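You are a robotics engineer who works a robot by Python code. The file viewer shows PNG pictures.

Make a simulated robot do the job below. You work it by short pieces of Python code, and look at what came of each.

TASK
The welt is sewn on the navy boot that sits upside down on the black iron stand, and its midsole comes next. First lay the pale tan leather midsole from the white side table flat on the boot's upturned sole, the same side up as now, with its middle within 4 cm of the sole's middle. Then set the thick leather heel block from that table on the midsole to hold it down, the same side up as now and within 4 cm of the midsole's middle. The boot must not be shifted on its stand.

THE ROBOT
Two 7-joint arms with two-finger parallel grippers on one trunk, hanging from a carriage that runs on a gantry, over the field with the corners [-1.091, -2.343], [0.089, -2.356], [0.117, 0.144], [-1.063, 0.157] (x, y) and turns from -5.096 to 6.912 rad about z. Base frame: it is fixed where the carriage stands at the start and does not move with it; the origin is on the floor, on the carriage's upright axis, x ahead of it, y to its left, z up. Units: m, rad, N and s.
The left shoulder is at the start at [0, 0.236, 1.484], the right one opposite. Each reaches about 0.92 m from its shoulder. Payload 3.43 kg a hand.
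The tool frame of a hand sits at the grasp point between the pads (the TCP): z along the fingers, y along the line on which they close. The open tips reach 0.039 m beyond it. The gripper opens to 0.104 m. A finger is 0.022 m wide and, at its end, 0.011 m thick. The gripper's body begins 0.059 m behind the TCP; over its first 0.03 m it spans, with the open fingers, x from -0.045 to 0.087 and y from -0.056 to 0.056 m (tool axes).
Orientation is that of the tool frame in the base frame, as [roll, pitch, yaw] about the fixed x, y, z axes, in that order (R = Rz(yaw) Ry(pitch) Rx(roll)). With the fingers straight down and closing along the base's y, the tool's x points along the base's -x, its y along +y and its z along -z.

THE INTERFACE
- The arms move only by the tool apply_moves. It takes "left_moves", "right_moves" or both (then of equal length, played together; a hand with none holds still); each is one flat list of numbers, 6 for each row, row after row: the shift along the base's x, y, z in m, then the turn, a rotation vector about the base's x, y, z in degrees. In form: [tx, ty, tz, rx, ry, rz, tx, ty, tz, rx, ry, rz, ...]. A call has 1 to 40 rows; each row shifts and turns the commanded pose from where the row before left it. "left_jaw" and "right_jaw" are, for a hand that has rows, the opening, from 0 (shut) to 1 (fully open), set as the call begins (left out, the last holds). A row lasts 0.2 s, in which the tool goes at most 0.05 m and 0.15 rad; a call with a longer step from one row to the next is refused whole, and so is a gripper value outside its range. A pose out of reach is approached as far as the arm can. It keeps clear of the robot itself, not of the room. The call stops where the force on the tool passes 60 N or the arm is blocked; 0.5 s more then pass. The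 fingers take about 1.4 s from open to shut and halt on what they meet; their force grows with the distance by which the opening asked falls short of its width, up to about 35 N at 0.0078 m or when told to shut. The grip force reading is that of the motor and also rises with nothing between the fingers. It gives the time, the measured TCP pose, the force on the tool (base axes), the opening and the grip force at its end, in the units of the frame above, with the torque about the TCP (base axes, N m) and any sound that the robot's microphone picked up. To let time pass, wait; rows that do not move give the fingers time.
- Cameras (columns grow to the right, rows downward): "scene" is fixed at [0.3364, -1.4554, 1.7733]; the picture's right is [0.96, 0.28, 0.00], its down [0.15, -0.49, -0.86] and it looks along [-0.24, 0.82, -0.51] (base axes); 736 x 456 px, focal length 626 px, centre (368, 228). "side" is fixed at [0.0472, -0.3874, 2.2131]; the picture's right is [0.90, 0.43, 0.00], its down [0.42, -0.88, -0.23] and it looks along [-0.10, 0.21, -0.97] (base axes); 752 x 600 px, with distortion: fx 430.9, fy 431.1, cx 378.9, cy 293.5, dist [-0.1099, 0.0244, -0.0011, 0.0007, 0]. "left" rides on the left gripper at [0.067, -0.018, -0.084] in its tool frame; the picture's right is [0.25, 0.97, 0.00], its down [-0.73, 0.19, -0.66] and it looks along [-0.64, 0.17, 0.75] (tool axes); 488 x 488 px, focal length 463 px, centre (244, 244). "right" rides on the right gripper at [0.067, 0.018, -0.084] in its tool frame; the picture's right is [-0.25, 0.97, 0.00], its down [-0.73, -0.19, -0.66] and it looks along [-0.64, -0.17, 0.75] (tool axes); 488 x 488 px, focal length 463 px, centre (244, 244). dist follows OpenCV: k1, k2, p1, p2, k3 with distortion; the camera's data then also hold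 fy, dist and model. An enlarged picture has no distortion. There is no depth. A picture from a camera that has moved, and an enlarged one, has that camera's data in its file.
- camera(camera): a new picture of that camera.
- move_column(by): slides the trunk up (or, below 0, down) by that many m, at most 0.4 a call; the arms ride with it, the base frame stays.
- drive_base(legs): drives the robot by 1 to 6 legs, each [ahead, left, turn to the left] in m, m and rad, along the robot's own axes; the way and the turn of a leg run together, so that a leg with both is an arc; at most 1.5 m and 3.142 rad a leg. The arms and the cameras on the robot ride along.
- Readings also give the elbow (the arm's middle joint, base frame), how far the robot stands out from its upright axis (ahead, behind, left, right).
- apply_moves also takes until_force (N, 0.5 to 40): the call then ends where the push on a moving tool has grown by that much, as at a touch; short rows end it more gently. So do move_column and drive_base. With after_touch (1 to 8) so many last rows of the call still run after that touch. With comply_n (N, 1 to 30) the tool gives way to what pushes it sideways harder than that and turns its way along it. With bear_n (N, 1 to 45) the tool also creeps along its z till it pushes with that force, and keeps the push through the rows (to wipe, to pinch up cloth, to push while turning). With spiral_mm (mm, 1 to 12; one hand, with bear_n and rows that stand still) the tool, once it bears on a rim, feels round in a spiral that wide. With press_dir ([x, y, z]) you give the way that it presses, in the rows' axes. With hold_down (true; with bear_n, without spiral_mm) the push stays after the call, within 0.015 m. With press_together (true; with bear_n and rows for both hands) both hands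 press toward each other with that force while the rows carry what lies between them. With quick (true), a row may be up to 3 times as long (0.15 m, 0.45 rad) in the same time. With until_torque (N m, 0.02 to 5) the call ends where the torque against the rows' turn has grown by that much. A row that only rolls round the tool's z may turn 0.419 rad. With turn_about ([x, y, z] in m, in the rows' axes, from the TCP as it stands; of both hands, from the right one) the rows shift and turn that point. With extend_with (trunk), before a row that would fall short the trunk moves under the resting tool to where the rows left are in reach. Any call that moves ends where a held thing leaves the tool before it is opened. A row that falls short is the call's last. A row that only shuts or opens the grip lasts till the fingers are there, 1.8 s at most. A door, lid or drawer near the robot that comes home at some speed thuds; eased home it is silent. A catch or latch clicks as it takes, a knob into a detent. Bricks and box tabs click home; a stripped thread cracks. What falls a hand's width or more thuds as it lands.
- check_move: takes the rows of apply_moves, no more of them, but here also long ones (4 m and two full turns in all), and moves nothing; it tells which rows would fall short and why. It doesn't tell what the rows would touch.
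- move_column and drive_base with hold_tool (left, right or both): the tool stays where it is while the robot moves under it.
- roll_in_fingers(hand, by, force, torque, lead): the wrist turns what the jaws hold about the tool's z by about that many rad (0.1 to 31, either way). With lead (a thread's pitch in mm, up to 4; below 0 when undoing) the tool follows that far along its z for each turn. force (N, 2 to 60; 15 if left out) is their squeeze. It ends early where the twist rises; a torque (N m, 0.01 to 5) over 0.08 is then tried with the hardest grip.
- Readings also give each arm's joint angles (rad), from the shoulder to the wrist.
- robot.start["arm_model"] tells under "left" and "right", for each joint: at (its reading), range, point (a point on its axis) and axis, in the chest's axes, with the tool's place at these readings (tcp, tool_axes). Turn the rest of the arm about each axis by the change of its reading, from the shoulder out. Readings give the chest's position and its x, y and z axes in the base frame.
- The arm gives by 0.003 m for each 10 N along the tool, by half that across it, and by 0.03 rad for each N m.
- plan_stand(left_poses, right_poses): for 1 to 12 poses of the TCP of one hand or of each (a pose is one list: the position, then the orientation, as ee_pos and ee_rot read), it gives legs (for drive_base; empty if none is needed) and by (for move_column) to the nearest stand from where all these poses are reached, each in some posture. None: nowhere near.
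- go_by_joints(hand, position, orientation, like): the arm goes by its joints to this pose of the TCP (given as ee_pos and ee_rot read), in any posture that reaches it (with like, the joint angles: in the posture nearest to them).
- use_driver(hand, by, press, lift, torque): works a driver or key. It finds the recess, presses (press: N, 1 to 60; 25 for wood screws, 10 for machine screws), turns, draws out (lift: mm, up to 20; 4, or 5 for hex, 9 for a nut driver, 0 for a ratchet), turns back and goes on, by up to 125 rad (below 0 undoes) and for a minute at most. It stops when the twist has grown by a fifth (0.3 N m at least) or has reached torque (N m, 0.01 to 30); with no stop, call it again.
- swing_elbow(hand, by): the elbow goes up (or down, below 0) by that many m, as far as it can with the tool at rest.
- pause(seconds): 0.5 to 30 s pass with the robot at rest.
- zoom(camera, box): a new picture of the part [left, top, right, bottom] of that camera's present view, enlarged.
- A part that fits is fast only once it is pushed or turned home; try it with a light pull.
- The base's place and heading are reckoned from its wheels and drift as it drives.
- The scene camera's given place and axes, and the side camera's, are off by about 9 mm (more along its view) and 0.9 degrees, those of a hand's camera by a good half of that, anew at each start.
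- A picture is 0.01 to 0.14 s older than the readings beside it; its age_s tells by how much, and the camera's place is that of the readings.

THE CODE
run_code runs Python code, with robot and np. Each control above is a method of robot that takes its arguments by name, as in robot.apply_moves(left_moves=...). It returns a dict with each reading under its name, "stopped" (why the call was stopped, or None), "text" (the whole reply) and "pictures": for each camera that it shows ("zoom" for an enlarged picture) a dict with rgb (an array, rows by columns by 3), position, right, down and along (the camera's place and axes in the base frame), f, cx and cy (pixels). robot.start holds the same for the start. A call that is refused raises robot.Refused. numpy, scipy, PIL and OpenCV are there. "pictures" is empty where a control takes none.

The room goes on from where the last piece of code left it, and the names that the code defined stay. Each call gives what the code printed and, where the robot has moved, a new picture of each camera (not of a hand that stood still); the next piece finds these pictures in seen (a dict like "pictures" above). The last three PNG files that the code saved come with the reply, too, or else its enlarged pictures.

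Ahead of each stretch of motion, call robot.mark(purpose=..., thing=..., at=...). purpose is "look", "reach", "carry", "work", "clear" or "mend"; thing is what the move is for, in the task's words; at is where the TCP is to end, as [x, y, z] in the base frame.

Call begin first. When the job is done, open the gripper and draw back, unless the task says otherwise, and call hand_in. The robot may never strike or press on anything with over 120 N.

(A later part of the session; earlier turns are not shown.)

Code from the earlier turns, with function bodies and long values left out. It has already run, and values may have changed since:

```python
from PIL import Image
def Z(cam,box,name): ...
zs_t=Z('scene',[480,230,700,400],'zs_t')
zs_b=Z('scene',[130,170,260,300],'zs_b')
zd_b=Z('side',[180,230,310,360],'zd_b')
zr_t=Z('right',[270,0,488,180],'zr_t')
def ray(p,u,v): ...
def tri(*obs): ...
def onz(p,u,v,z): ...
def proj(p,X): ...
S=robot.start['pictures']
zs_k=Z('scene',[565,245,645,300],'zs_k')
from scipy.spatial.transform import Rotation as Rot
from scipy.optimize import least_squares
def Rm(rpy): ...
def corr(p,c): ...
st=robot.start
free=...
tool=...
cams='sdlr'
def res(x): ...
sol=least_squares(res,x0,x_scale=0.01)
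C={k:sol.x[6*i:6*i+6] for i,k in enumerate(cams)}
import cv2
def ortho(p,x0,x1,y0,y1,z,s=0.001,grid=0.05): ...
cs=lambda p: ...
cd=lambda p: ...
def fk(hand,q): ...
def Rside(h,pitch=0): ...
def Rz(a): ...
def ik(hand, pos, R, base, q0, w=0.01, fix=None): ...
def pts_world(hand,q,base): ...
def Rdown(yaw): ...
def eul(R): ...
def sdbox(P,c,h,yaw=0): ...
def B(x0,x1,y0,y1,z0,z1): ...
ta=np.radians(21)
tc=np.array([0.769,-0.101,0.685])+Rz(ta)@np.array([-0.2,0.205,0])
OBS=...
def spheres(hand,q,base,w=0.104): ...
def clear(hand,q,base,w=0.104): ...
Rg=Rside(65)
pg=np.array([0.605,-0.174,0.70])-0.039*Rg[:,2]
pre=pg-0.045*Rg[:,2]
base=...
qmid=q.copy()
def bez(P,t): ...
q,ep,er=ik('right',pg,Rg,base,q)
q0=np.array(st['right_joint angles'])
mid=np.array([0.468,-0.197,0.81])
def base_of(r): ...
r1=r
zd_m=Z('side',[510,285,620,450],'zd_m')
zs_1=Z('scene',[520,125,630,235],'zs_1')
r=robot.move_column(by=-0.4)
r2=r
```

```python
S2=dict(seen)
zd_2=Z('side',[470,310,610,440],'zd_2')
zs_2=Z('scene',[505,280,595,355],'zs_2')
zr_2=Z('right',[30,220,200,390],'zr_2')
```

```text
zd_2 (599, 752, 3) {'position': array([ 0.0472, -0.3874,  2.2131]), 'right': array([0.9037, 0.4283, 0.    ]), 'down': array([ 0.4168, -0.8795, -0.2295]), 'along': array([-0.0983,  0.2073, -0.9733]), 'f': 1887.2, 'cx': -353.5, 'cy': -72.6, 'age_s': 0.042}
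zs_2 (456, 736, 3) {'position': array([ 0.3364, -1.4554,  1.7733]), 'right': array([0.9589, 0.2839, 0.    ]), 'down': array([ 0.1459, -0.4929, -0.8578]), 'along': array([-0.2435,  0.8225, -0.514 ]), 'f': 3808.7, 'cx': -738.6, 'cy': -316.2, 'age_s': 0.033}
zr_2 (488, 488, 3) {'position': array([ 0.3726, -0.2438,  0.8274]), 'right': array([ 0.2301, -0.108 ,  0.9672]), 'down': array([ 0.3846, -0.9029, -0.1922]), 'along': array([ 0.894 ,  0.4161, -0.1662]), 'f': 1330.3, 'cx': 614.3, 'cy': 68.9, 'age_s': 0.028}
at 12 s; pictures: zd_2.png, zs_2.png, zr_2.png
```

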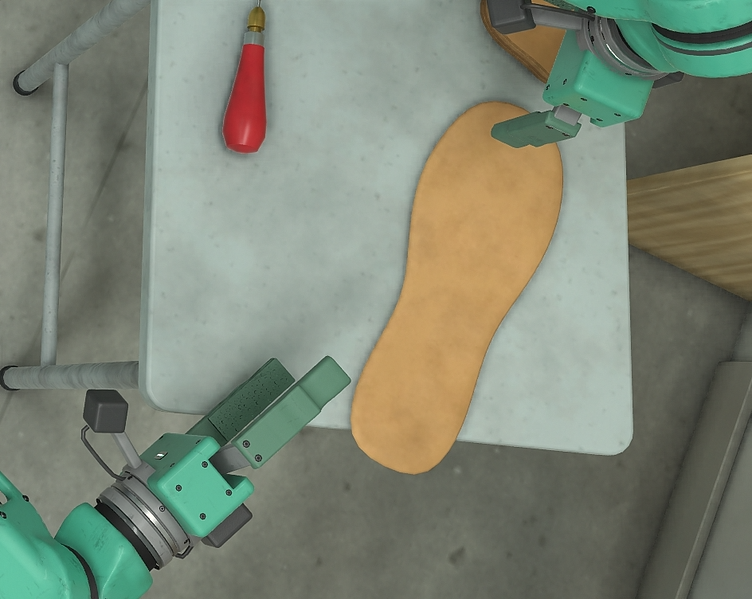

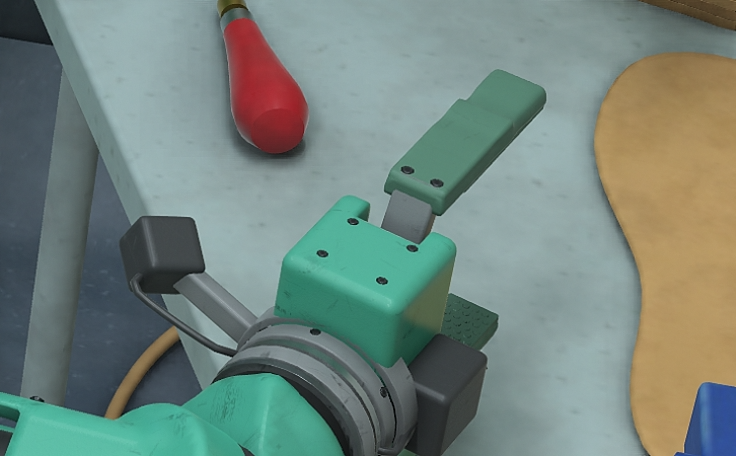

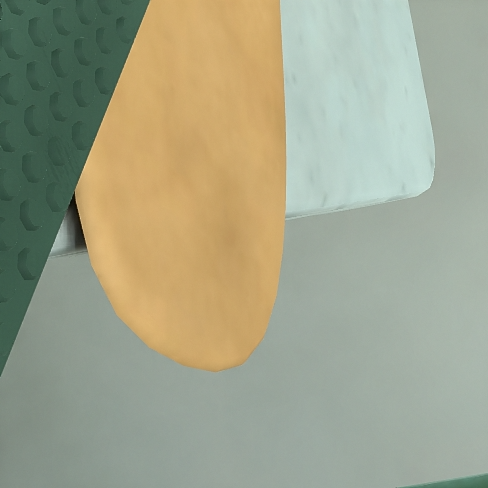

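```python
from scipy.spatial import cKDTree
def corr2(p,c):
    q=dict(p);A=np.stack([p['right'],p['down'],p['along']],1)
    q['position']=np.array(p['position'])+A@c[:3]
    A2=A@Rot.from_rotvec(c[3:6]).as_matrix()
    q['right'],q['down'],q['along']=A2.T
    return q
def T(r,h): return (np.array(r[h+'_ee_pos']),Rm(r[h+'_ee_rot']))
def onzN(p,uv,z):
    d=np.array(p['along'])+np.outer((uv[:,0]-p['cx'])/p['f'],p['right'])+np.outer((uv[:,1]-p['cy'])/p['f'],p['down'])
    return p['position']+d*((z-p['position'][2])/d[:,2])[:,None]
def contour(p,seed,thr=0.14):
    im=cv2.GaussianBlur(p['rgb'].astype(np.float32),(0,0),0.7);s=im.sum(2)+1
    m=(((im[...,0]-im[...,2])/s>thr)&(s>150)).astype(np.uint8)
    n,l=cv2.connectedComponents(m);m=(l==l[seed[1],seed[0]]).astype(np.uint8)
    c=max(cv2.findContours(m,cv2.RETR_EXTERNAL,cv2.CHAIN_APPROX_NONE)[0],key=len)[:,0]
    bad=(((im[...,1]-im[...,0])/s>0.095)|((im[...,2]-im[...,0])/s>0.2)).astype(np.uint8)
    bad=cv2.dilate(bad,np.ones((11,11),np.uint8));bad[:3]=1;bad[-3:]=1;bad[:,:3]=1;bad[:,-3:]=1
    return c[bad[c[:,1],c[:,0]]==0].astype(float)+0.5
V=[('d',zd_2,(450,300)),('d',zd_m,(370,260)),('s',zs_t,(420,230)),('r',zr_t,(200,130)),('r',S2['right'],(100,200)),('l',S2['left'],(150,100))]
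CT=[contour(p,s) for k,p,s in V]
CT[5]=CT[5][CT[5][:,0]>75]
ims=[]
for (k,p,s),c in zip(V,CT):
    im=p['rgb'].copy();im[c[:,1].astype(int),c[:,0].astype(int)]=[255,0,255];ims.append(cv2.resize(im,(int(im.shape[1]*450/im.shape[0]),450)))
Image.fromarray(np.hstack(ims[:3])).save('c1.png');Image.fromarray(np.hstack(ims[3:])).save('c2.png')
TR1,TR2,TL2=T(r1,'right'),T(r2,'right'),T(r2,'left')
SC=np.array([[0.0062,-0.0657,-0.0472],[-0.0062,-0.0657,-0.0472],[0.012,-0.0557,-0.1011],[-0.012,-0.0557,-0.1011],[0.012,-0.0558,-0.0767],[-0.012,-0.0558,-0.0767]])
plus=[('d',zd_m,TR1,[(392,458),(406,474),(315,507),(343,540),(344,481),(372,513)]),
('s',zs_1,TR1,[(419,96),(443,102),(353,148),(402,162),(377,131),(426,145)]),
('d',zd_2,TR2,[(246,443),(258,458),(178,488),(202,516),(205,464),(229,492)]),
('s',zs_2,TR2,[(407,170),(437,183),(322,254),(382,281),(352,221),(412,248)])]
free2=[list(o) for o in free]
free2[11]=free2[11]+[('l',S2['left'],332,348,1.5),('r',S2['right'],155,53,2)]
def res2(x,ret=False):
    C={k:x[6*i:6*i+6] for i,k in enumerate(cams)};r=[]
    for k in cams:
        s=1 if k in 'sd' else 0.55
        r+=list(C[k][:3]/(np.array([0.005,0.005,0.009])*s))+list(C[k][3:]/(0.0105*s))
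    i=24
    for obs in free2:
        X=x[i:i+3];i+=3
        for k,p,u,v,s in obs: r+=list((proj(corr2(p,C[k]),X)-[u,v])/s)
    Tt=[]
    for t0,sg,obs in tool:
        X=x[i:i+3];i+=3;Tt.append(X)
        r+=list((X-t0)/sg)
        for k,p,H,u,v in obs: r+=list((proj(corr2(p,C[k]),H[0]+H[1]@X)-[u,v])/(p['f']*0.0015))
    for k,p,H,uv in plus:
        for X,w in zip(Tt,uv): r+=list((proj(corr2(p,C[k]),H[0]+H[1]@(X*[1,-1,1]))-w)/(p['f']*0.0015))
    for a in (0,2,4): r+=list((Tt[a]*[-1,1,1]-Tt[a+1])/0.0003)
    P=x[24:24+3*len(free2)].reshape(-1,3)
    r+=[(P[14,2]-P[9,2])/0.003,(P[7,2]-P[8,2])/0.0005]
    zm=x[-1]
    W=[onzN(corr2(p,C[k]),c,zm)[:,:2] for (k,p,s),c in zip(V,CT)]
    ref=np.vstack(W[:2]);tr=cKDTree(ref)
    for w in W[2:]:
        w=w[np.linspace(0,len(w)-1,20).astype(int)]
        d,ix=tr.query(w,k=14)
        for a,j in zip(w,ix):
            m=ref[j].mean(0);n=np.linalg.svd(ref[j]-m)[2][1]
            if n@(m-[0.598,np.clip(m[1],-0.15,0.06)])<0:n=-n
            r.append((a-m)@n/0.0015)
    if ret:return W
    return np.array(r)
x0=np.concatenate([sol.x,[0.70]])
for i,k in enumerate(cams):
    p=S[{'s':'scene','d':'side','l':'left','r':'right'}[k]];A=np.stack([p['right'],p['down'],p['along']],1)
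    x0[6*i:6*i+3]=A.T@C[k][:3];x0[6*i+3:6*i+6]=A.T@C[k][3:]
sol2=least_squares(res2,x0,x_scale=0.01,loss='soft_l1',max_nfev=15)
C2={k:sol2.x[6*i:6*i+6] for i,k in enumerate(cams)}
print(sol2.cost,C2,sol2.x[-1]);print(sol2.x[24:-1].reshape(-1,3));print(np.round(sol2.fun[-80:],1))
print(np.sqrt(np.diag(np.linalg.inv(sol2.jac.T@sol2.jac)))[-1])
zm=sol2.x[-1]
a=[ortho(corr2(p,C2[k]),0.48,0.78,-0.25,0.30,zm) for k,p in (('s',zs_t),('d',zd_2),('r',zr_t),('r',S2['right']),('l',S2['left']))]
Image.fromarray(np.hstack(a)).save('o1.png')
```

```text
41.982222532000776 {'s': array([ 0.0075, -0.0062, -0.0085, -0.0012,  0.0041,  0.0094]), 'd': array([ 0.0013,  0.0018, -0.0021,  0.0086,  0.0034, -0.0117]), 'l': array([-0.    , -0.0011,  0.0005,  0.0056, -0.0003,  0.002 ]), 'r': array([ 0.0035,  0.0029, -0.0067,  0.0005,  0.0099,  0.011 ])} 0.7026040173703916
[[ 0.3638  0.1456  0.7024]
 [ 0.3749  0.0955  0.7106]
 [-0.454  -0.4004  1.0196]
 [-0.387  -0.371   1.0192]
 [-0.4516 -0.212   1.0175]
 [-0.4631 -0.2404  1.0184]
 [-0.4028 -0.4268  1.0192]
 [ 0.5418 -0.4914  1.0047]
 [ 0.5409 -0.6328  1.0047]
 [ 0.7092 -0.5664  0.8799]
 [ 0.6322 -0.6296  0.9023]
 [ 0.8137  0.269   0.6678]
 [ 0.6336  0.2282  0.7193]
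 [ 0.7612 -0.0915  0.6974]
 [ 0.5227 -0.4174  0.8778]
 [ 0.0062 -0.066  -0.0486]
 [-0.0061 -0.066  -0.0486]
 [ 0.012  -0.056  -0.1026]
 [-0.012  -0.056  -0.1025]
 [ 0.012  -0.0561 -0.0779]
 [-0.0121 -0.0561 -0.0779]
 [-0.     -0.0615  0.0381]]
[  0.1  -0.2  -0.6  -0.4  -0.6  -0.4  -0.2  -0.6  -0.4 -16.   -0.6  -0.7
  -0.1  -0.5  -0.4  -0.7  -0.2   0.2  -0.   -0.1  -0.1  -0.1  -0.2  -0.
  -0.2  -0.3  -0.1  -0.1   0.1  -0.2   0.3   0.3  -0.3  -0.1  -0.2  -0.
  -0.2   0.1   0.    0.4   1.    0.4   0.9   0.5   0.6   0.3  -1.2  -0.8
  -0.4   0.    0.6   0.8   0.2   0.3   0.4   0.2  -0.2  -0.4   0.8  -0.2
  -0.1   0.   -0.   -0.1  -0.1  -0.   -0.2  -0.2   0.2   0.1   0.    0.1
  -0.2  -0.   -0.   -0.2  -0.   -0.2  -0.1   0.1]
0.0012184028898785104
at 12 s; pictures: c1.png, c2.png, o1.png
```

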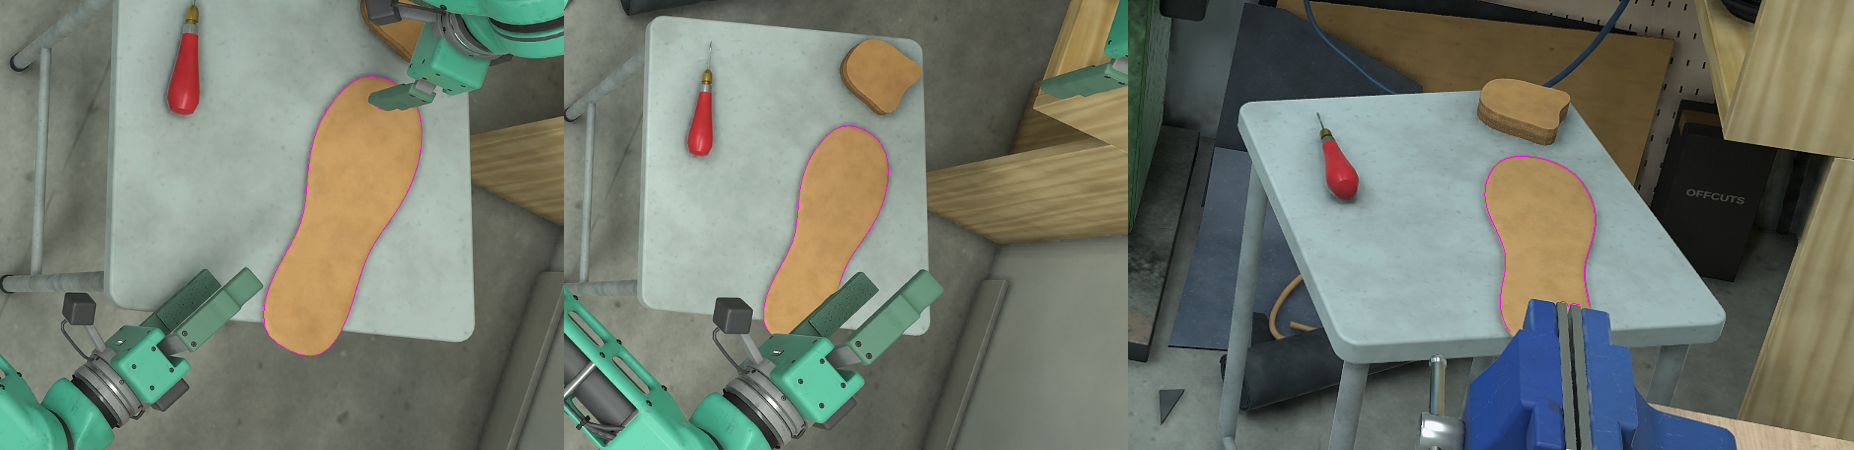

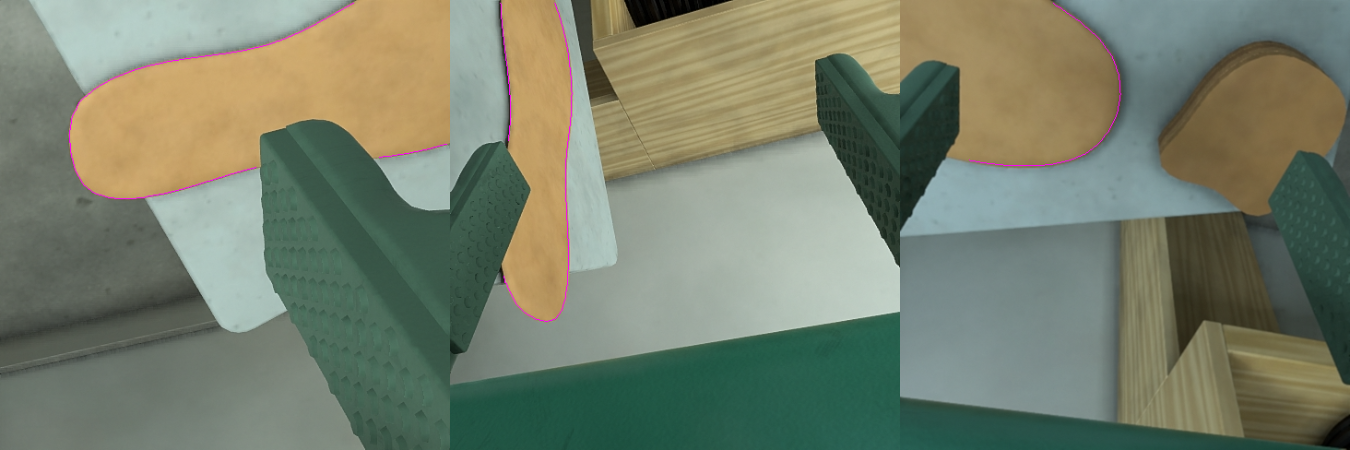

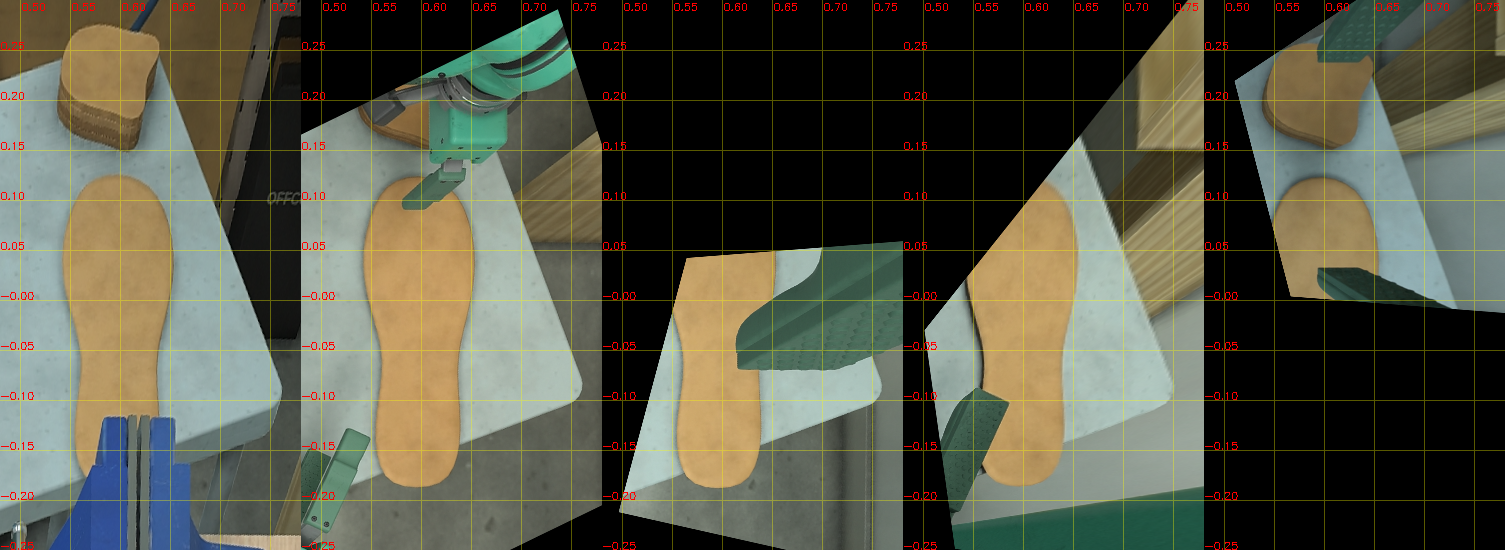

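```python
ft=[('r',S2['right'],TR2,[(56,154),(87,207),(396,65),(398,130)]),('l',S2['left'],TL2,[(65,73),(65,143),(432,164),(400,217)])]
FT=np.array([[.011,-.052,.039],[-.011,-.052,.039],[.011,.052,.039],[-.011,.052,.039]])
for k,p,H,uv in ft:
    print(k,proj(p,H[0]+FT@H[1].T),proj(corr2(p,C2[k]),H[0]+FT@H[1].T),uv)
def res3(x):
    r=list(res2(x[:-3]));f=x[-3:]
    r+=list((f-[.0105,.052,.0385])/[0.0007,0.0007,0.001])
    for k,p,H,uv in ft:
        i=cams.index(k)
        r+=list(((proj(corr2(p,x[6*i:6*i+6]),H[0]+(np.sign(FT)*f)@H[1].T)-uv)/2.5).ravel())
    return np.array(r)
sol3=least_squares(res3,np.concatenate([sol2.x,[.0105,.052,.0385]]),x_scale=0.01,loss='soft_l1',max_nfev=15)
C2={k:sol3.x[6*i:6*i+6] for i,k in enumerate(cams)};zm=sol3.x[-4]
print(sol3.cost,C2,sol3.x[-4:],np.round(sol3.fun[-16:],1));print(sol3.x[24:-4].reshape(-1,3))
cs=lambda p:corr2(p,C2['s']);cd=lambda p:corr2(p,C2['d']);cl=lambda p:corr2(p,C2['l']);cr=lambda p:corr2(p,C2['r'])
a=[ortho(p,0.52,0.66,0.13,0.27,0.722,0.0003,0.02) for p in (cs(zs_k),cd(zd_m),cl(S2['left']))]
Image.fromarray(np.hstack(a)).save('o3.png')
a=[ortho(p,0.54,0.66,-0.22,-0.12,zm,0.00025,0.01) for p in (cd(zd_2),cr(zr_t),cr(zr_2))]
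Image.fromarray(np.hstack(a)).save('o1.png')
a=[ortho(p,-0.56,-0.32,-0.52,-0.10,1.0185,0.0005,0.02) for p in (cs(zs_b),cd(zd_b))]
Image.fromarray(np.hstack(a)).save('o2.png')
```

```text
r [[ 70.4972 155.3902]
 [103.4079 212.4498]
 [431.3832  66.4229]
 [431.111  139.9741]] [[ 60.893  151.8858]
 [ 93.5247 206.8859]
 [401.534   64.1338]
 [404.2763 134.059 ]] [(56, 154), (87, 207), (396, 65), (398, 130)]
l [[ 66.8908  68.8119]
 [ 66.0973 141.4128]
 [423.0126 156.5439]
 [389.8907 212.9743]] [[ 66.4414  75.5177]
 [ 65.6988 147.8108]
 [423.6192 162.1523]
 [390.5479 218.4725]] [(65, 73), (65, 143), (432, 164), (400, 217)]
44.80373879586476 {'s': array([ 0.0067, -0.0067, -0.0075, -0.0017,  0.005 ,  0.0091]), 'd': array([ 0.0011,  0.0006, -0.0011,  0.0075,  0.0041, -0.0111]), 'l': array([-0.0014, -0.0008,  0.0029,  0.0064,  0.0012,  0.0015]), 'r': array([ 0.006 ,  0.0035, -0.0075,  0.0002,  0.0056,  0.0114])} [0.7032 0.0104 0.0524 0.0385] [-0.1 -0.1 -0.  -0.7 -0.   0.2  0.5  0.5  0.1  0.3 -0.2  0.3 -0.3 -0.4
 -0.5  0. ]
[[ 0.3646  0.145   0.7027]
 [ 0.3756  0.095   0.7109]
 [-0.4535 -0.3997  1.0188]
 [-0.3865 -0.3704  1.0185]
 [-0.4509 -0.2115  1.0168]
 [-0.4625 -0.2399  1.0176]
 [-0.4023 -0.4262  1.0185]
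 [ 0.5418 -0.4915  1.005 ]
 [ 0.5409 -0.6328  1.005 ]
 [ 0.7091 -0.5667  0.8806]
 [ 0.6322 -0.6298  0.9028]
 [ 0.8144  0.2685  0.6672]
 [ 0.6343  0.2275  0.7197]
 [ 0.7621 -0.0914  0.6973]
 [ 0.5227 -0.4173  0.8784]
 [ 0.0062 -0.066  -0.0485]
 [-0.0061 -0.066  -0.0485]
 [ 0.012  -0.056  -0.1024]
 [-0.012  -0.056  -0.1024]
 [ 0.012  -0.0561 -0.0778]
 [-0.0121 -0.0561 -0.0778]
 [-0.     -0.0617  0.0381]]
at 12 s; pictures: o3.png, o1.png, o2.png
```

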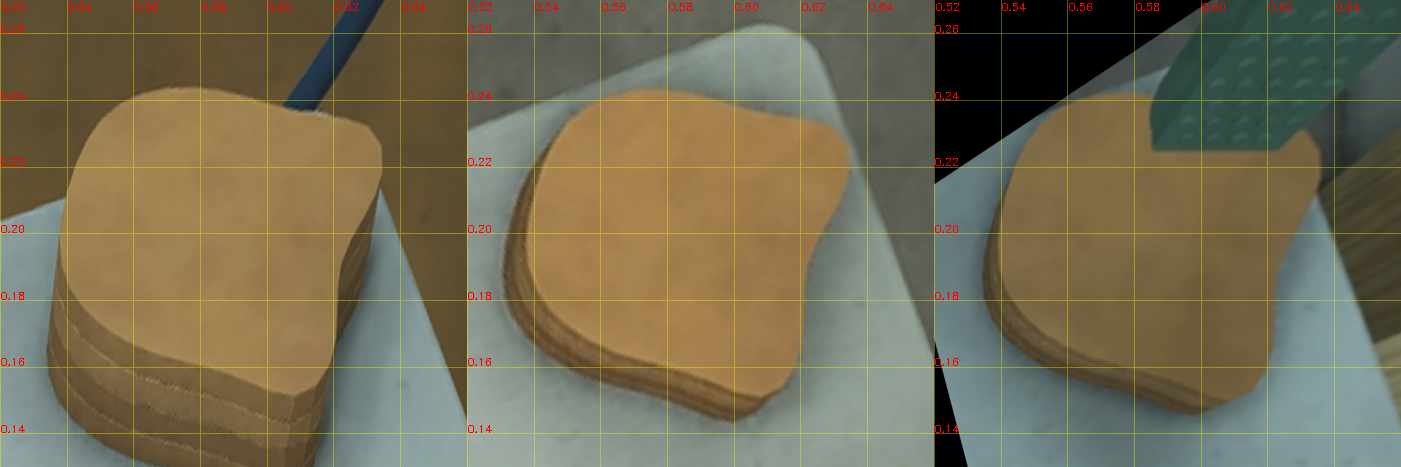

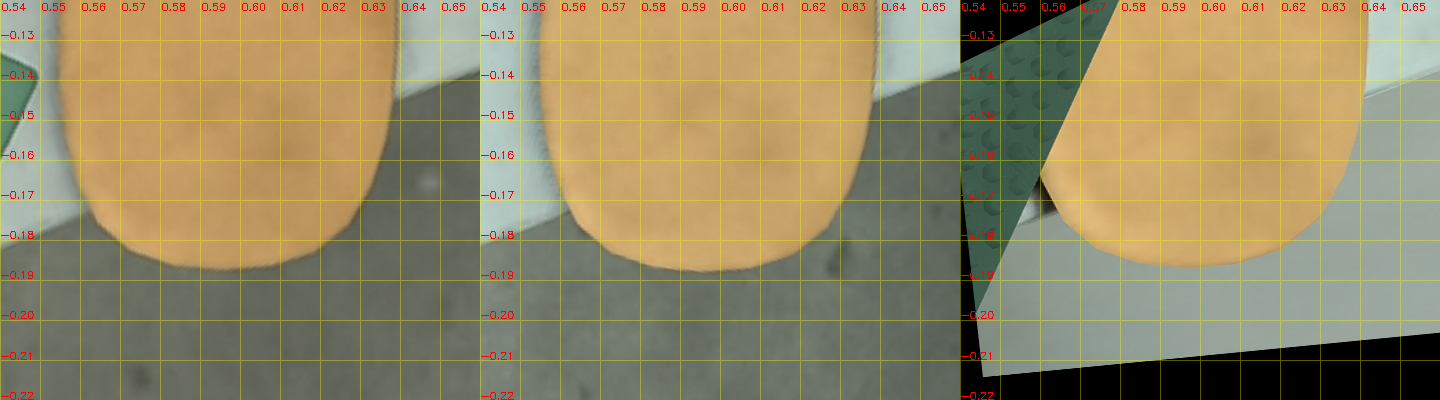

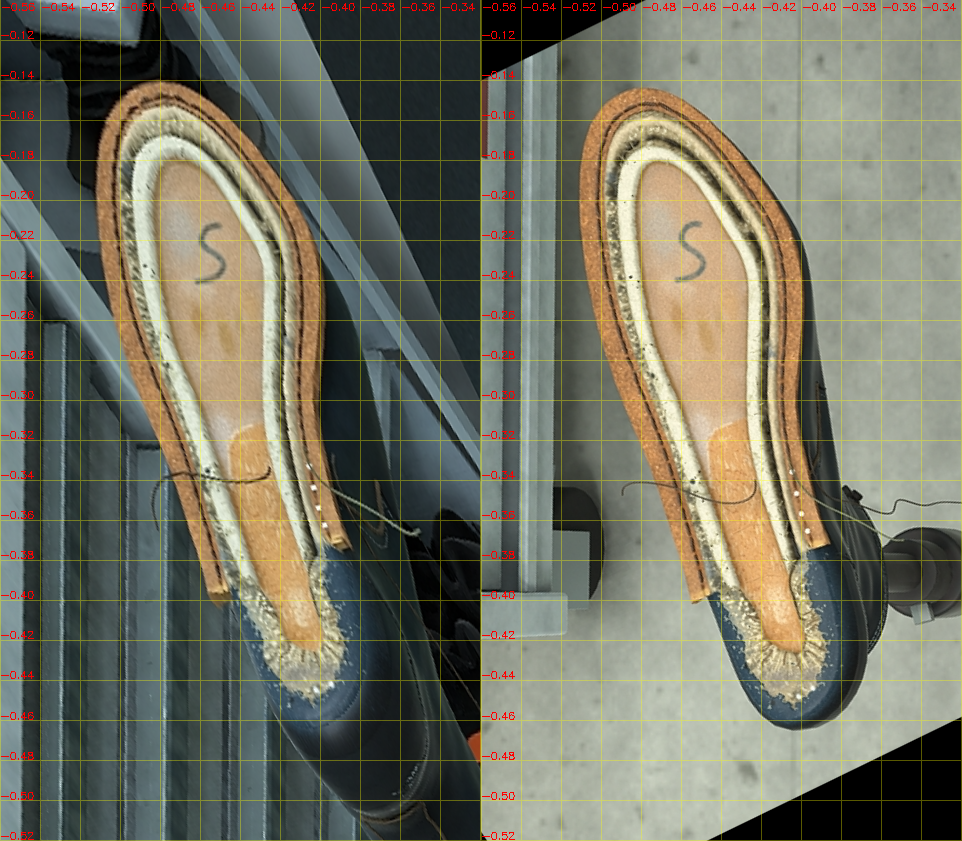

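```python
OBS['benchtop']=B(0.522,1.2,-1.5,-0.417,0.83,0.88)
OBS['table']=(np.array([0.769,-0.094,0.685])+Rz(ta)@np.array([-0.2,0.2,0]),[0.2,0.2,0.013],ta)
_sp=spheres
def spheres(hand,q,base,w=0.104):
    S_,r,n=_sp(hand,q,base,w);P=pts_world(hand,q,base);R=Rz(base[3])@fk(hand,q)[1]
    return np.vstack([S_,P[7]+R@[-0.045,0,-0.105]]),np.append(r,0.028),n+['box']
def ease(t): return t*t*(3-2*t)
def rows(P,R0=None,R1=None,n=8,e=ease):
    ts=[e(i/n) for i in range(n+1)];ps=[bez(P,t) for t in ts]
    rv=np.zeros(3) if R0 is None else Rot.from_matrix(R1@R0.T).as_rotvec(degrees=True)
    out=[]
    for i in range(n): out+=list(ps[i+1]-ps[i])+list(rv*(ts[i+1]-ts[i]))
    return [float(v) for v in out]
pg=np.array([0.604,-0.168,0.7015])-0.039*Rg[:,2];pre=pg-0.04*Rg[:,2]
pb=np.array([0.586,0.1975,0.741])
pr,Rr=T(r,'right');pl,Rl=T(r,'left')
PR=[pr,[0.49,-0.245,0.79],[0.545,-0.265,0.715],pre]
q=np.array(r['right_joint angles']);b=base_of(r)
worst=1
for t in np.linspace(0,1,9):
    p=bez(PR,t);q,ep,er=ik('right',p,Rg,b,q);c=clear('right',q,b);print(p,c);worst=min([worst]+[v[0] for v in c.values()])
mr=rows(PR,n=10);ml=rows([pl,[0.58,0.19,0.84],pb+[0,0,0.04]],Rl,Rdown(-14),n=10)
ck=robot.check_move(left_moves=ml,right_moves=mr);print(ck['text'],worst)
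if worst>0.015 and 'fall short' not in ck['text']:
    robot.mark(purpose='reach',thing='pale tan leather midsole and thick leather heel block',at=[float(v) for v in pg])
    r=robot.apply_moves(left_moves=ml,right_moves=mr,right_jaw=0.4);print(r['text']);r3=r
```

```text
[ 0.4676 -0.1969  0.8115] {'benchtop': (0.086, 'wrist'), 'vise': (0.081, 'wrist'), 'handle': (0.086, 'wrist'), 'table': (0.049, 'fing')}
[ 0.4774 -0.2136  0.8012] {'benchtop': (0.077, 'wrist'), 'vise': (0.072, 'wrist'), 'handle': (0.079, 'wrist'), 'table': (0.038, 'fing')}
[ 0.4895 -0.2274  0.7871] {'benchtop': (0.066, 'box'), 'vise': (0.067, 'wrist'), 'handle': (0.079, 'wrist'), 'table': (0.024, 'fing')}
[ 0.5033 -0.2382  0.7708] {'benchtop': (0.051, 'body'), 'vise': (0.069, 'wrist'), 'handle': (0.085, 'wrist'), 'table': (0.013, 'fing')}
[ 0.5179 -0.2458  0.7535] {'benchtop': (0.042, 'body'), 'vise': (0.076, 'wrist'), 'table': (0.018, 'fing')}
[ 0.5327 -0.2499  0.7366] {'benchtop': (0.046, 'body'), 'leg': (0.083, 'wrist'), 'vise': (0.087, 'wrist'), 'table': (0.027, 'fing')}
[ 0.5469 -0.2504  0.7214] {'benchtop': (0.058, 'body'), 'leg': (0.069, 'wrist'), 'table': (0.034, 'fing')}
[ 0.5598 -0.247   0.7092] {'benchtop': (0.07, 'wrist'), 'leg': (0.057, 'wrist'), 'table': (0.039, 'fing')}
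[ 0.5706 -0.2396  0.7015] {'benchtop': (0.073, 'wrist'), 'leg': (0.048, 'wrist'), 'table': (0.041, 'fing')}
every row is in reach 0.013
at 12 s; pictures: scene, side
```

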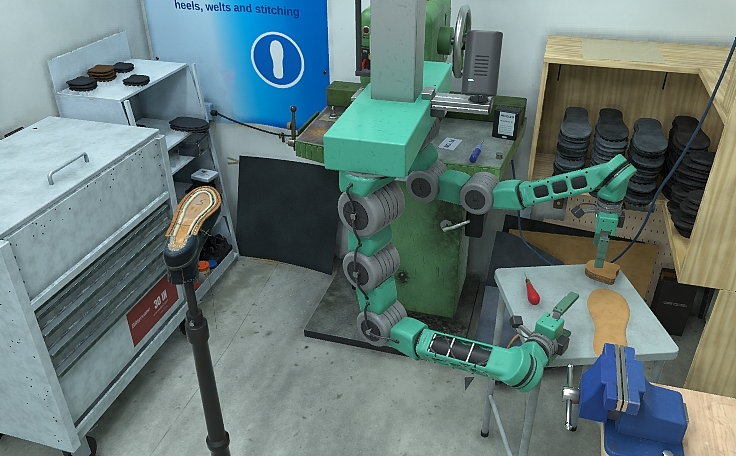

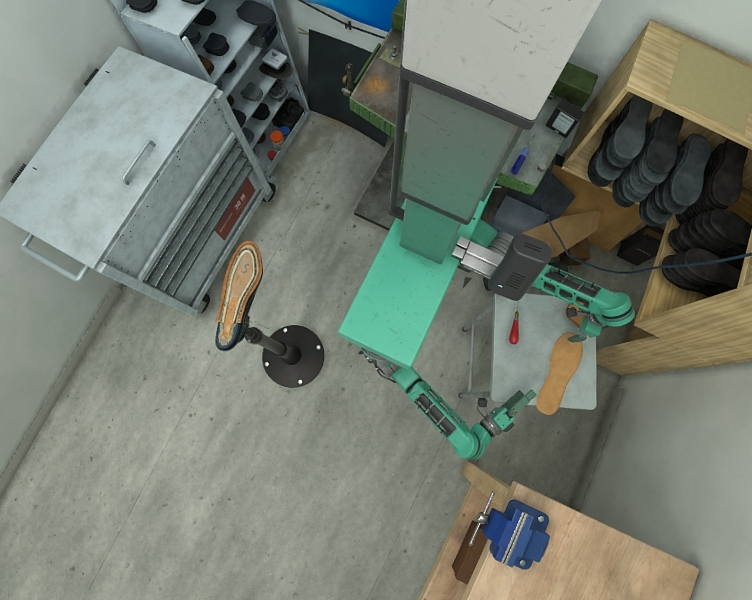

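```python
PR=[pr,[0.49,-0.255,0.80],[0.545,-0.27,0.72],pre]
mr=rows(PR,n=10)
robot.mark(purpose='reach',thing='pale tan leather midsole and thick leather heel block',at=[float(v) for v in pg])
r=robot.apply_moves(left_moves=ml,right_moves=mr,right_jaw=0.4);print(r['text']);r3=r
zd_3=Z('side',[505,370,595,440],'zd_3')
```

```text
t: 14.4
left_ee_pos: [0.5875, 0.1978, 0.7798]
left_ee_rot: [3.14, -0.002, 2.901]
left_wrist_force: [0.0, 0.8, 0.8]
left_moment: [0.0, 0.01, 0.0]
left_grip_width: 0.1041
left_finger_force: 0.1
left_joint angles: [-0.065, 0.356, 0.853, 0.693, 2.196, 2.449, 2.021]
left_elbow: [0.2208, 0.2216, 0.9074]
right_ee_pos: [0.5709, -0.2395, 0.6991]
right_ee_rot: [1.569, -0.001, 2.708]
right_wrist_force: [-0.3, -1.2, -0.1]
right_moment: [0.01, 0.01, -0.02]
right_grip_width: 0.0415
right_finger_force: 0.1
right_joint angles: [0.391, 0.454, -0.161, 1.129, 2.166, -1.852, 0.44]
right_elbow: [0.142, -0.2937, 0.7911]
left joints allow a turn about the tool's z of: [5.236, -1.047]
right joints allow a turn about the tool's z of: [2.443, -3.316]
trunk travel left (down, up): [-0.094, 0.546]
robot x, y, heading: [-0.0007, 0.0023, 0.001]
stands out: [0.651, 0.094, 0.311, 0.496]
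chest position: [-0.0, -0.0003, 1.0808]
chest axes: [[1.0, 0.0, 0.0], [0.0, 1.0, 0.0], [0.0, 0.0, 1.0]]
zd_3 (599, 752, 3) {'position': array([ 0.0472, -0.3874,  2.2131]), 'right': array([0.9037, 0.4283, 0.    ]), 'down': array([ 0.4168, -0.8795, -0.2295]), 'along': array([-0.0983,  0.2073, -0.9733]), 'f': 3330.3, 'cx': -987.1, 'cy': -590.3, 'age_s': 0.031}
at 14 s; pictures: scene, right, left, side, zd_3.png
```

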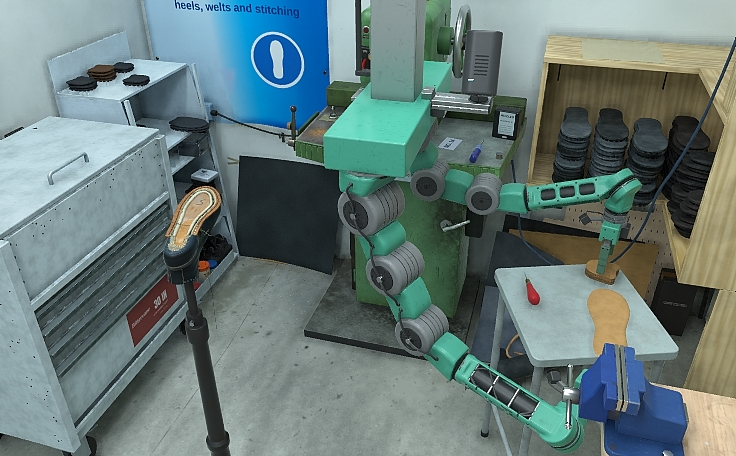

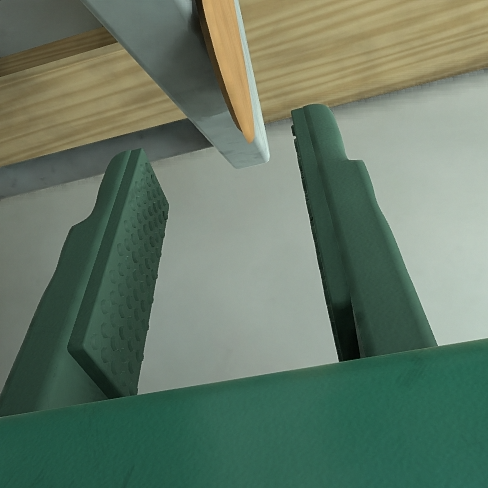

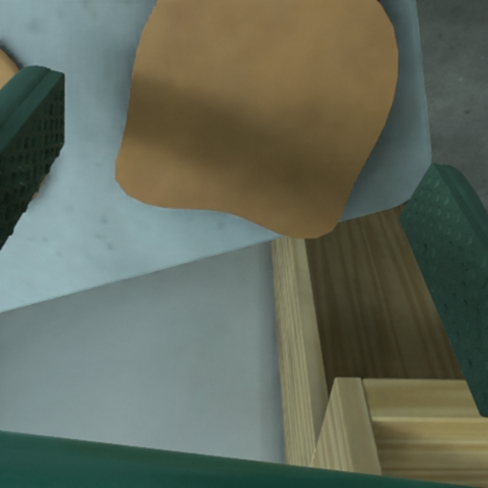

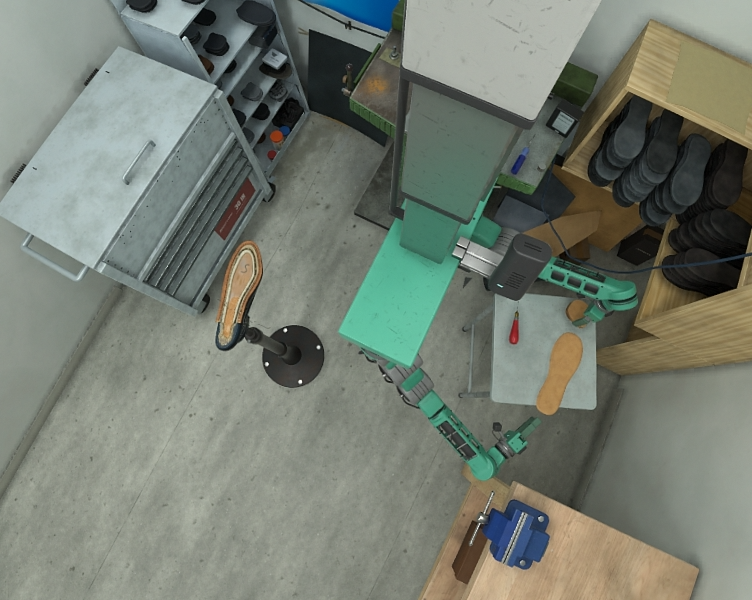

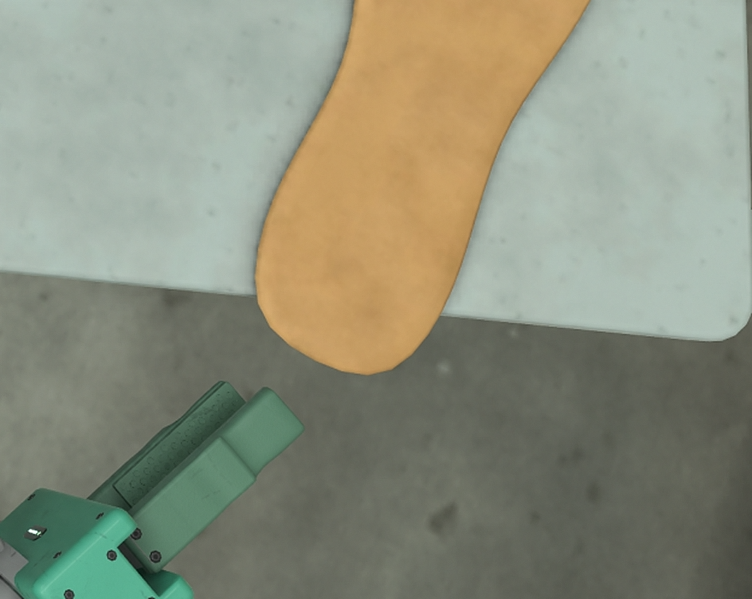

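```python
S3=dict(seen)
zr_3=Z('right',[120,0,340,220],'zr_3')
MO=np.vstack([onzN(cd(zd_2),CT[0],zm),onzN(cd(zd_m),CT[1],zm)])
def draw(p,sets,name):
    im=p['rgb'].copy()
    for X,col,rad in sets:
        X=np.atleast_2d(X);ok=(X-p['position'])@p['along']>0.01
        for u,v in proj(p,X[ok]):
            if abs(u)<3000 and abs(v)<3000: cv2.circle(im,(int(round(u)),int(round(v))),rad,col,-1)
    Image.fromarray(im).save(name+'.png')
H=T(r,'right');F=FT.copy();F[:,1]=np.sign(F[:,1])*0.0208
draw(cr(zr_3),[(MO[::3],(255,0,255),1),(MO[::3]-[0,0,0.004],(0,0,255),1),(H[0]+F@H[1].T,(255,0,0),2)],'a1')
draw(cd(zd_3),[(MO[::3],(255,0,255),1),(H[0]+F@H[1].T,(255,0,0),2),(pg+(F*[1,0,1])@H[1].T,(0,0,255),2)],'a2')
Image.fromarray(ortho(cl(S3['left']),0.52,0.66,0.13,0.27,0.722,0.0003,0.02)).save('a3.png')
print(tri((cl(S3['left']),120,186),(cl(S2['left']),288,183)))
```

```text
zr_3 (488, 488, 3) {'position': array([ 0.4748, -0.2866,  0.7172]), 'right': array([ 0.2294, -0.1098,  0.9672]), 'down': array([ 0.3856, -0.9021, -0.1938]), 'along': array([ 0.8937,  0.4174, -0.1646]), 'f': 1027.9, 'cx': 275.1, 'cy': 541.2, 'age_s': 0.017}
(array([0.6107, 0.154 , 0.7283]), array([0.0018, 0.0018]))
at 14 s; pictures: a1.png, a2.png, a3.png
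```

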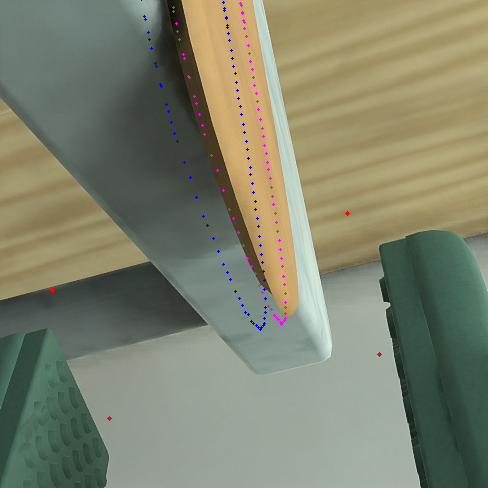

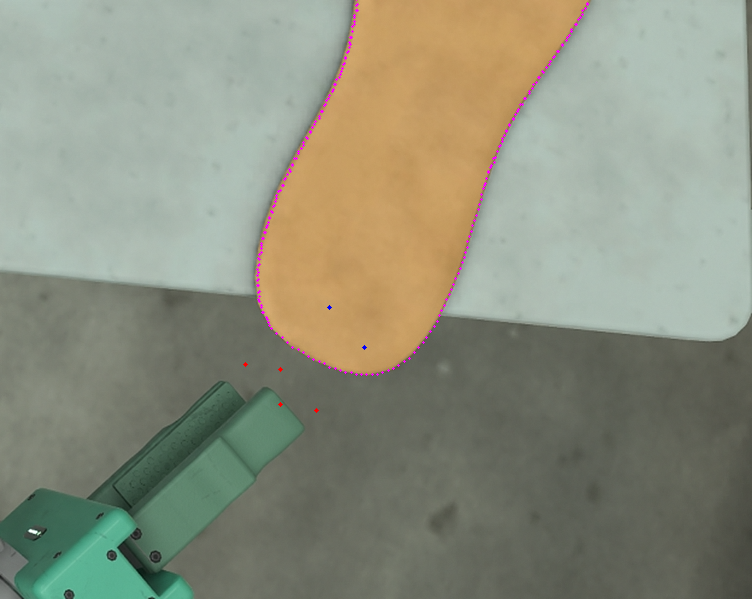

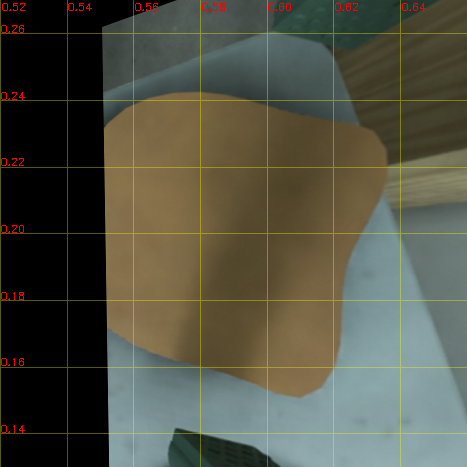

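```python
def toolplane(p,u,v,H,ax,val):
    o,d=ray(p,u,v);o=H[1].T@(o-H[0]);d=H[1].T@d
    return o+d*(val-o[ax])/d[ax]
for uv,y in(((136,533),.0347),((155,556),.0347),((111,555),.056),((69,594),.056),((225,380),-.0208),((269,387),.027),((304,429),.027)):
    print(uv,toolplane(cd(zd_3),*uv,H,1,y))
for uv,y in(((142,148),-.0208),((169,205),-.0208)):
    print(uv,toolplane(cr(S3['right']),*uv,H,1,y),toolplane(cr(S3['right']),*uv,H,0,0.0105 if uv[0]<150 else -0.0105))
print(toolplane(cr(S3['right']),291,110,H,0,0.0105))
zd_3b=Z('side',[485,408,550,465],'zd_3b')
zr_3b=Z('right',[0,60,488,488],'zr_3b')
zr_3c=Z('right',[190,60,290,170],'zr_3c')
```

```text
(136, 533) [ 0.0053  0.0347 -0.0591]
(155, 556) [-0.0065  0.0347 -0.0592]
(111, 555) [ 0.0114  0.056  -0.0774]
(69, 594) [ 0.0113  0.056  -0.1016]
(225, 380) [ 0.0117 -0.0208  0.0274]
(269, 387) [0.0101 0.027  0.0283]
(304, 429) [-0.0118  0.027   0.0278]
(142, 148) [ 0.0092 -0.0208  0.0315] [ 0.0105 -0.0198  0.0288]
(169, 205) [-0.0128 -0.0208  0.032 ] [-0.0105 -0.0195  0.0284]
[0.0105 0.0241 0.0289]
zd_3b (599, 752, 3) {'position': array([ 0.0472, -0.3874,  2.2131]), 'right': array([0.9037, 0.4283, 0.    ]), 'down': array([ 0.4168, -0.8795, -0.2295]), 'along': array([-0.0983,  0.2073, -0.9733]), 'f': 4193.1, 'cx': -1010.2, 'cy': -1130.8, 'age_s': 0.031}
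zr_3b (488, 488, 3) {'position': array([ 0.4748, -0.2866,  0.7172]), 'right': array([ 0.2294, -0.1098,  0.9672]), 'down': array([ 0.3856, -0.9021, -0.1938]), 'along': array([ 0.8937,  0.4174, -0.1646]), 'f': 463.4, 'cx': 244.0, 'cy': 244.0, 'age_s': 0.017}
zr_3c (488, 488, 3) {'position': array([ 0.4748, -0.2866,  0.7172]), 'right': array([ 0.2294, -0.1098,  0.9672]), 'down': array([ 0.3856, -0.9021, -0.1938]), 'along': array([ 0.8937,  0.4174, -0.1646]), 'f': 2055.9, 'cx': 261.7, 'cy': 816.3, 'age_s': 0.017}
at 14 s; pictures: zd_3b.png, zr_3b.png, zr_3c.png
```

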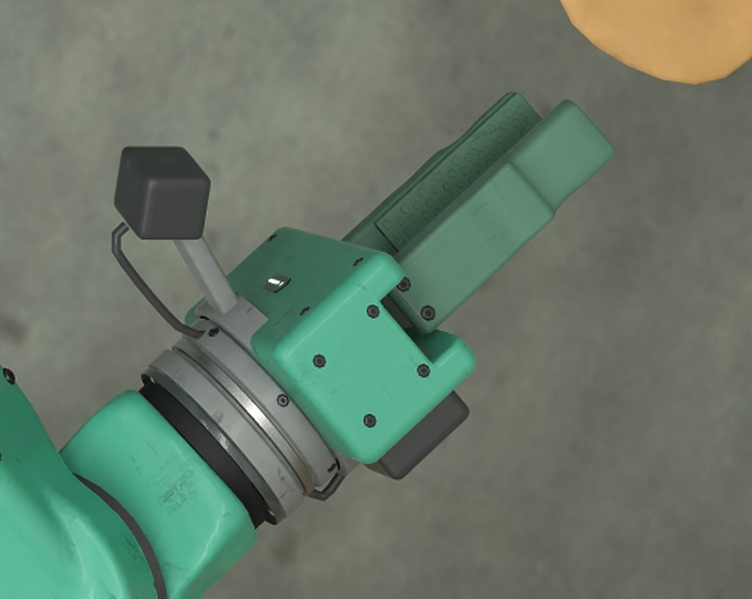

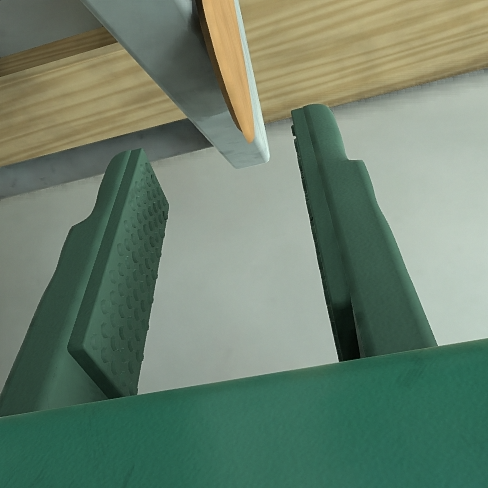

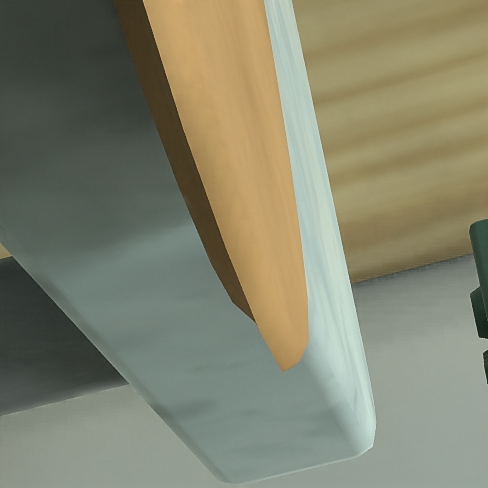

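```python
pg=np.array([0.595,-0.172,0.7025])-0.0217*Rg[:,2]
pb=np.array([0.586,0.1975,0.7435])
pr,Rr=T(r,'right');pl,Rl=T(r,'left')
tg=pg-0.003*Rg[:,2]
mr=rows([pr,(pr+tg)/2*[1,1,0]+[0,0,tg[2]],tg],n=6);ml=rows([pl,pb],n=6)
robot.mark(purpose='reach',thing='pale tan leather midsole and thick leather heel block',at=[float(v) for v in pg])
r=robot.apply_moves(left_moves=ml,right_moves=mr,right_jaw=0.16);print(r['text']);r4=r
zd_4=Z('side',[505,370,595,440],'zd_4')
```

```text
t: 15.8
left_ee_pos: [0.5844, 0.1968, 0.7441]
left_ee_rot: [3.142, -0.001, 2.904]
left_wrist_force: [0.2, -0.4, 0.3]
left_moment: [-0.01, 0.02, -0.01]
left_grip_width: 0.1041
left_finger_force: 0.1
left_joint angles: [-0.068, 0.33, 0.78, 0.744, 2.264, 2.354, 2.091]
left_elbow: [0.2113, 0.2224, 0.8914]
right_ee_pos: [0.5851, -0.1942, 0.7032]
right_ee_rot: [1.567, -0.003, 2.707]
right_wrist_force: [0.1, 0.2, -0.7]
right_moment: [-0.03, -0.03, 0.02]
right_grip_width: 0.0166
right_finger_force: 0.2
right_joint angles: [0.3, 0.438, -0.15, 1.145, 2.122, -1.731, 0.394]
right_elbow: [0.143, -0.2801, 0.7908]
left joints allow a turn about the tool's z of: [5.236, -1.047]
right joints allow a turn about the tool's z of: [2.618, -3.316]
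trunk travel left (down, up): [-0.094, 0.546]
robot x, y, heading: [-0.0007, 0.0023, 0.001]
stands out: [0.648, 0.094, 0.312, 0.451]
chest position: [-0.0, -0.0002, 1.0808]
chest axes: [[1.0, 0.0, 0.0], [0.0, 1.0, 0.0001], [0.0, -0.0001, 1.0]]
zd_4 (599, 752, 3) {'position': array([ 0.0472, -0.3874,  2.2131]), 'right': array([0.9037, 0.4283, 0.    ]), 'down': array([ 0.4168, -0.8795, -0.2295]), 'along': array([-0.0983,  0.2073, -0.9733]), 'f': 3330.3, 'cx': -987.1, 'cy': -590.3, 'age_s': 0.043}
at 16 s; pictures: scene, right, left, side, zd_4.png
```

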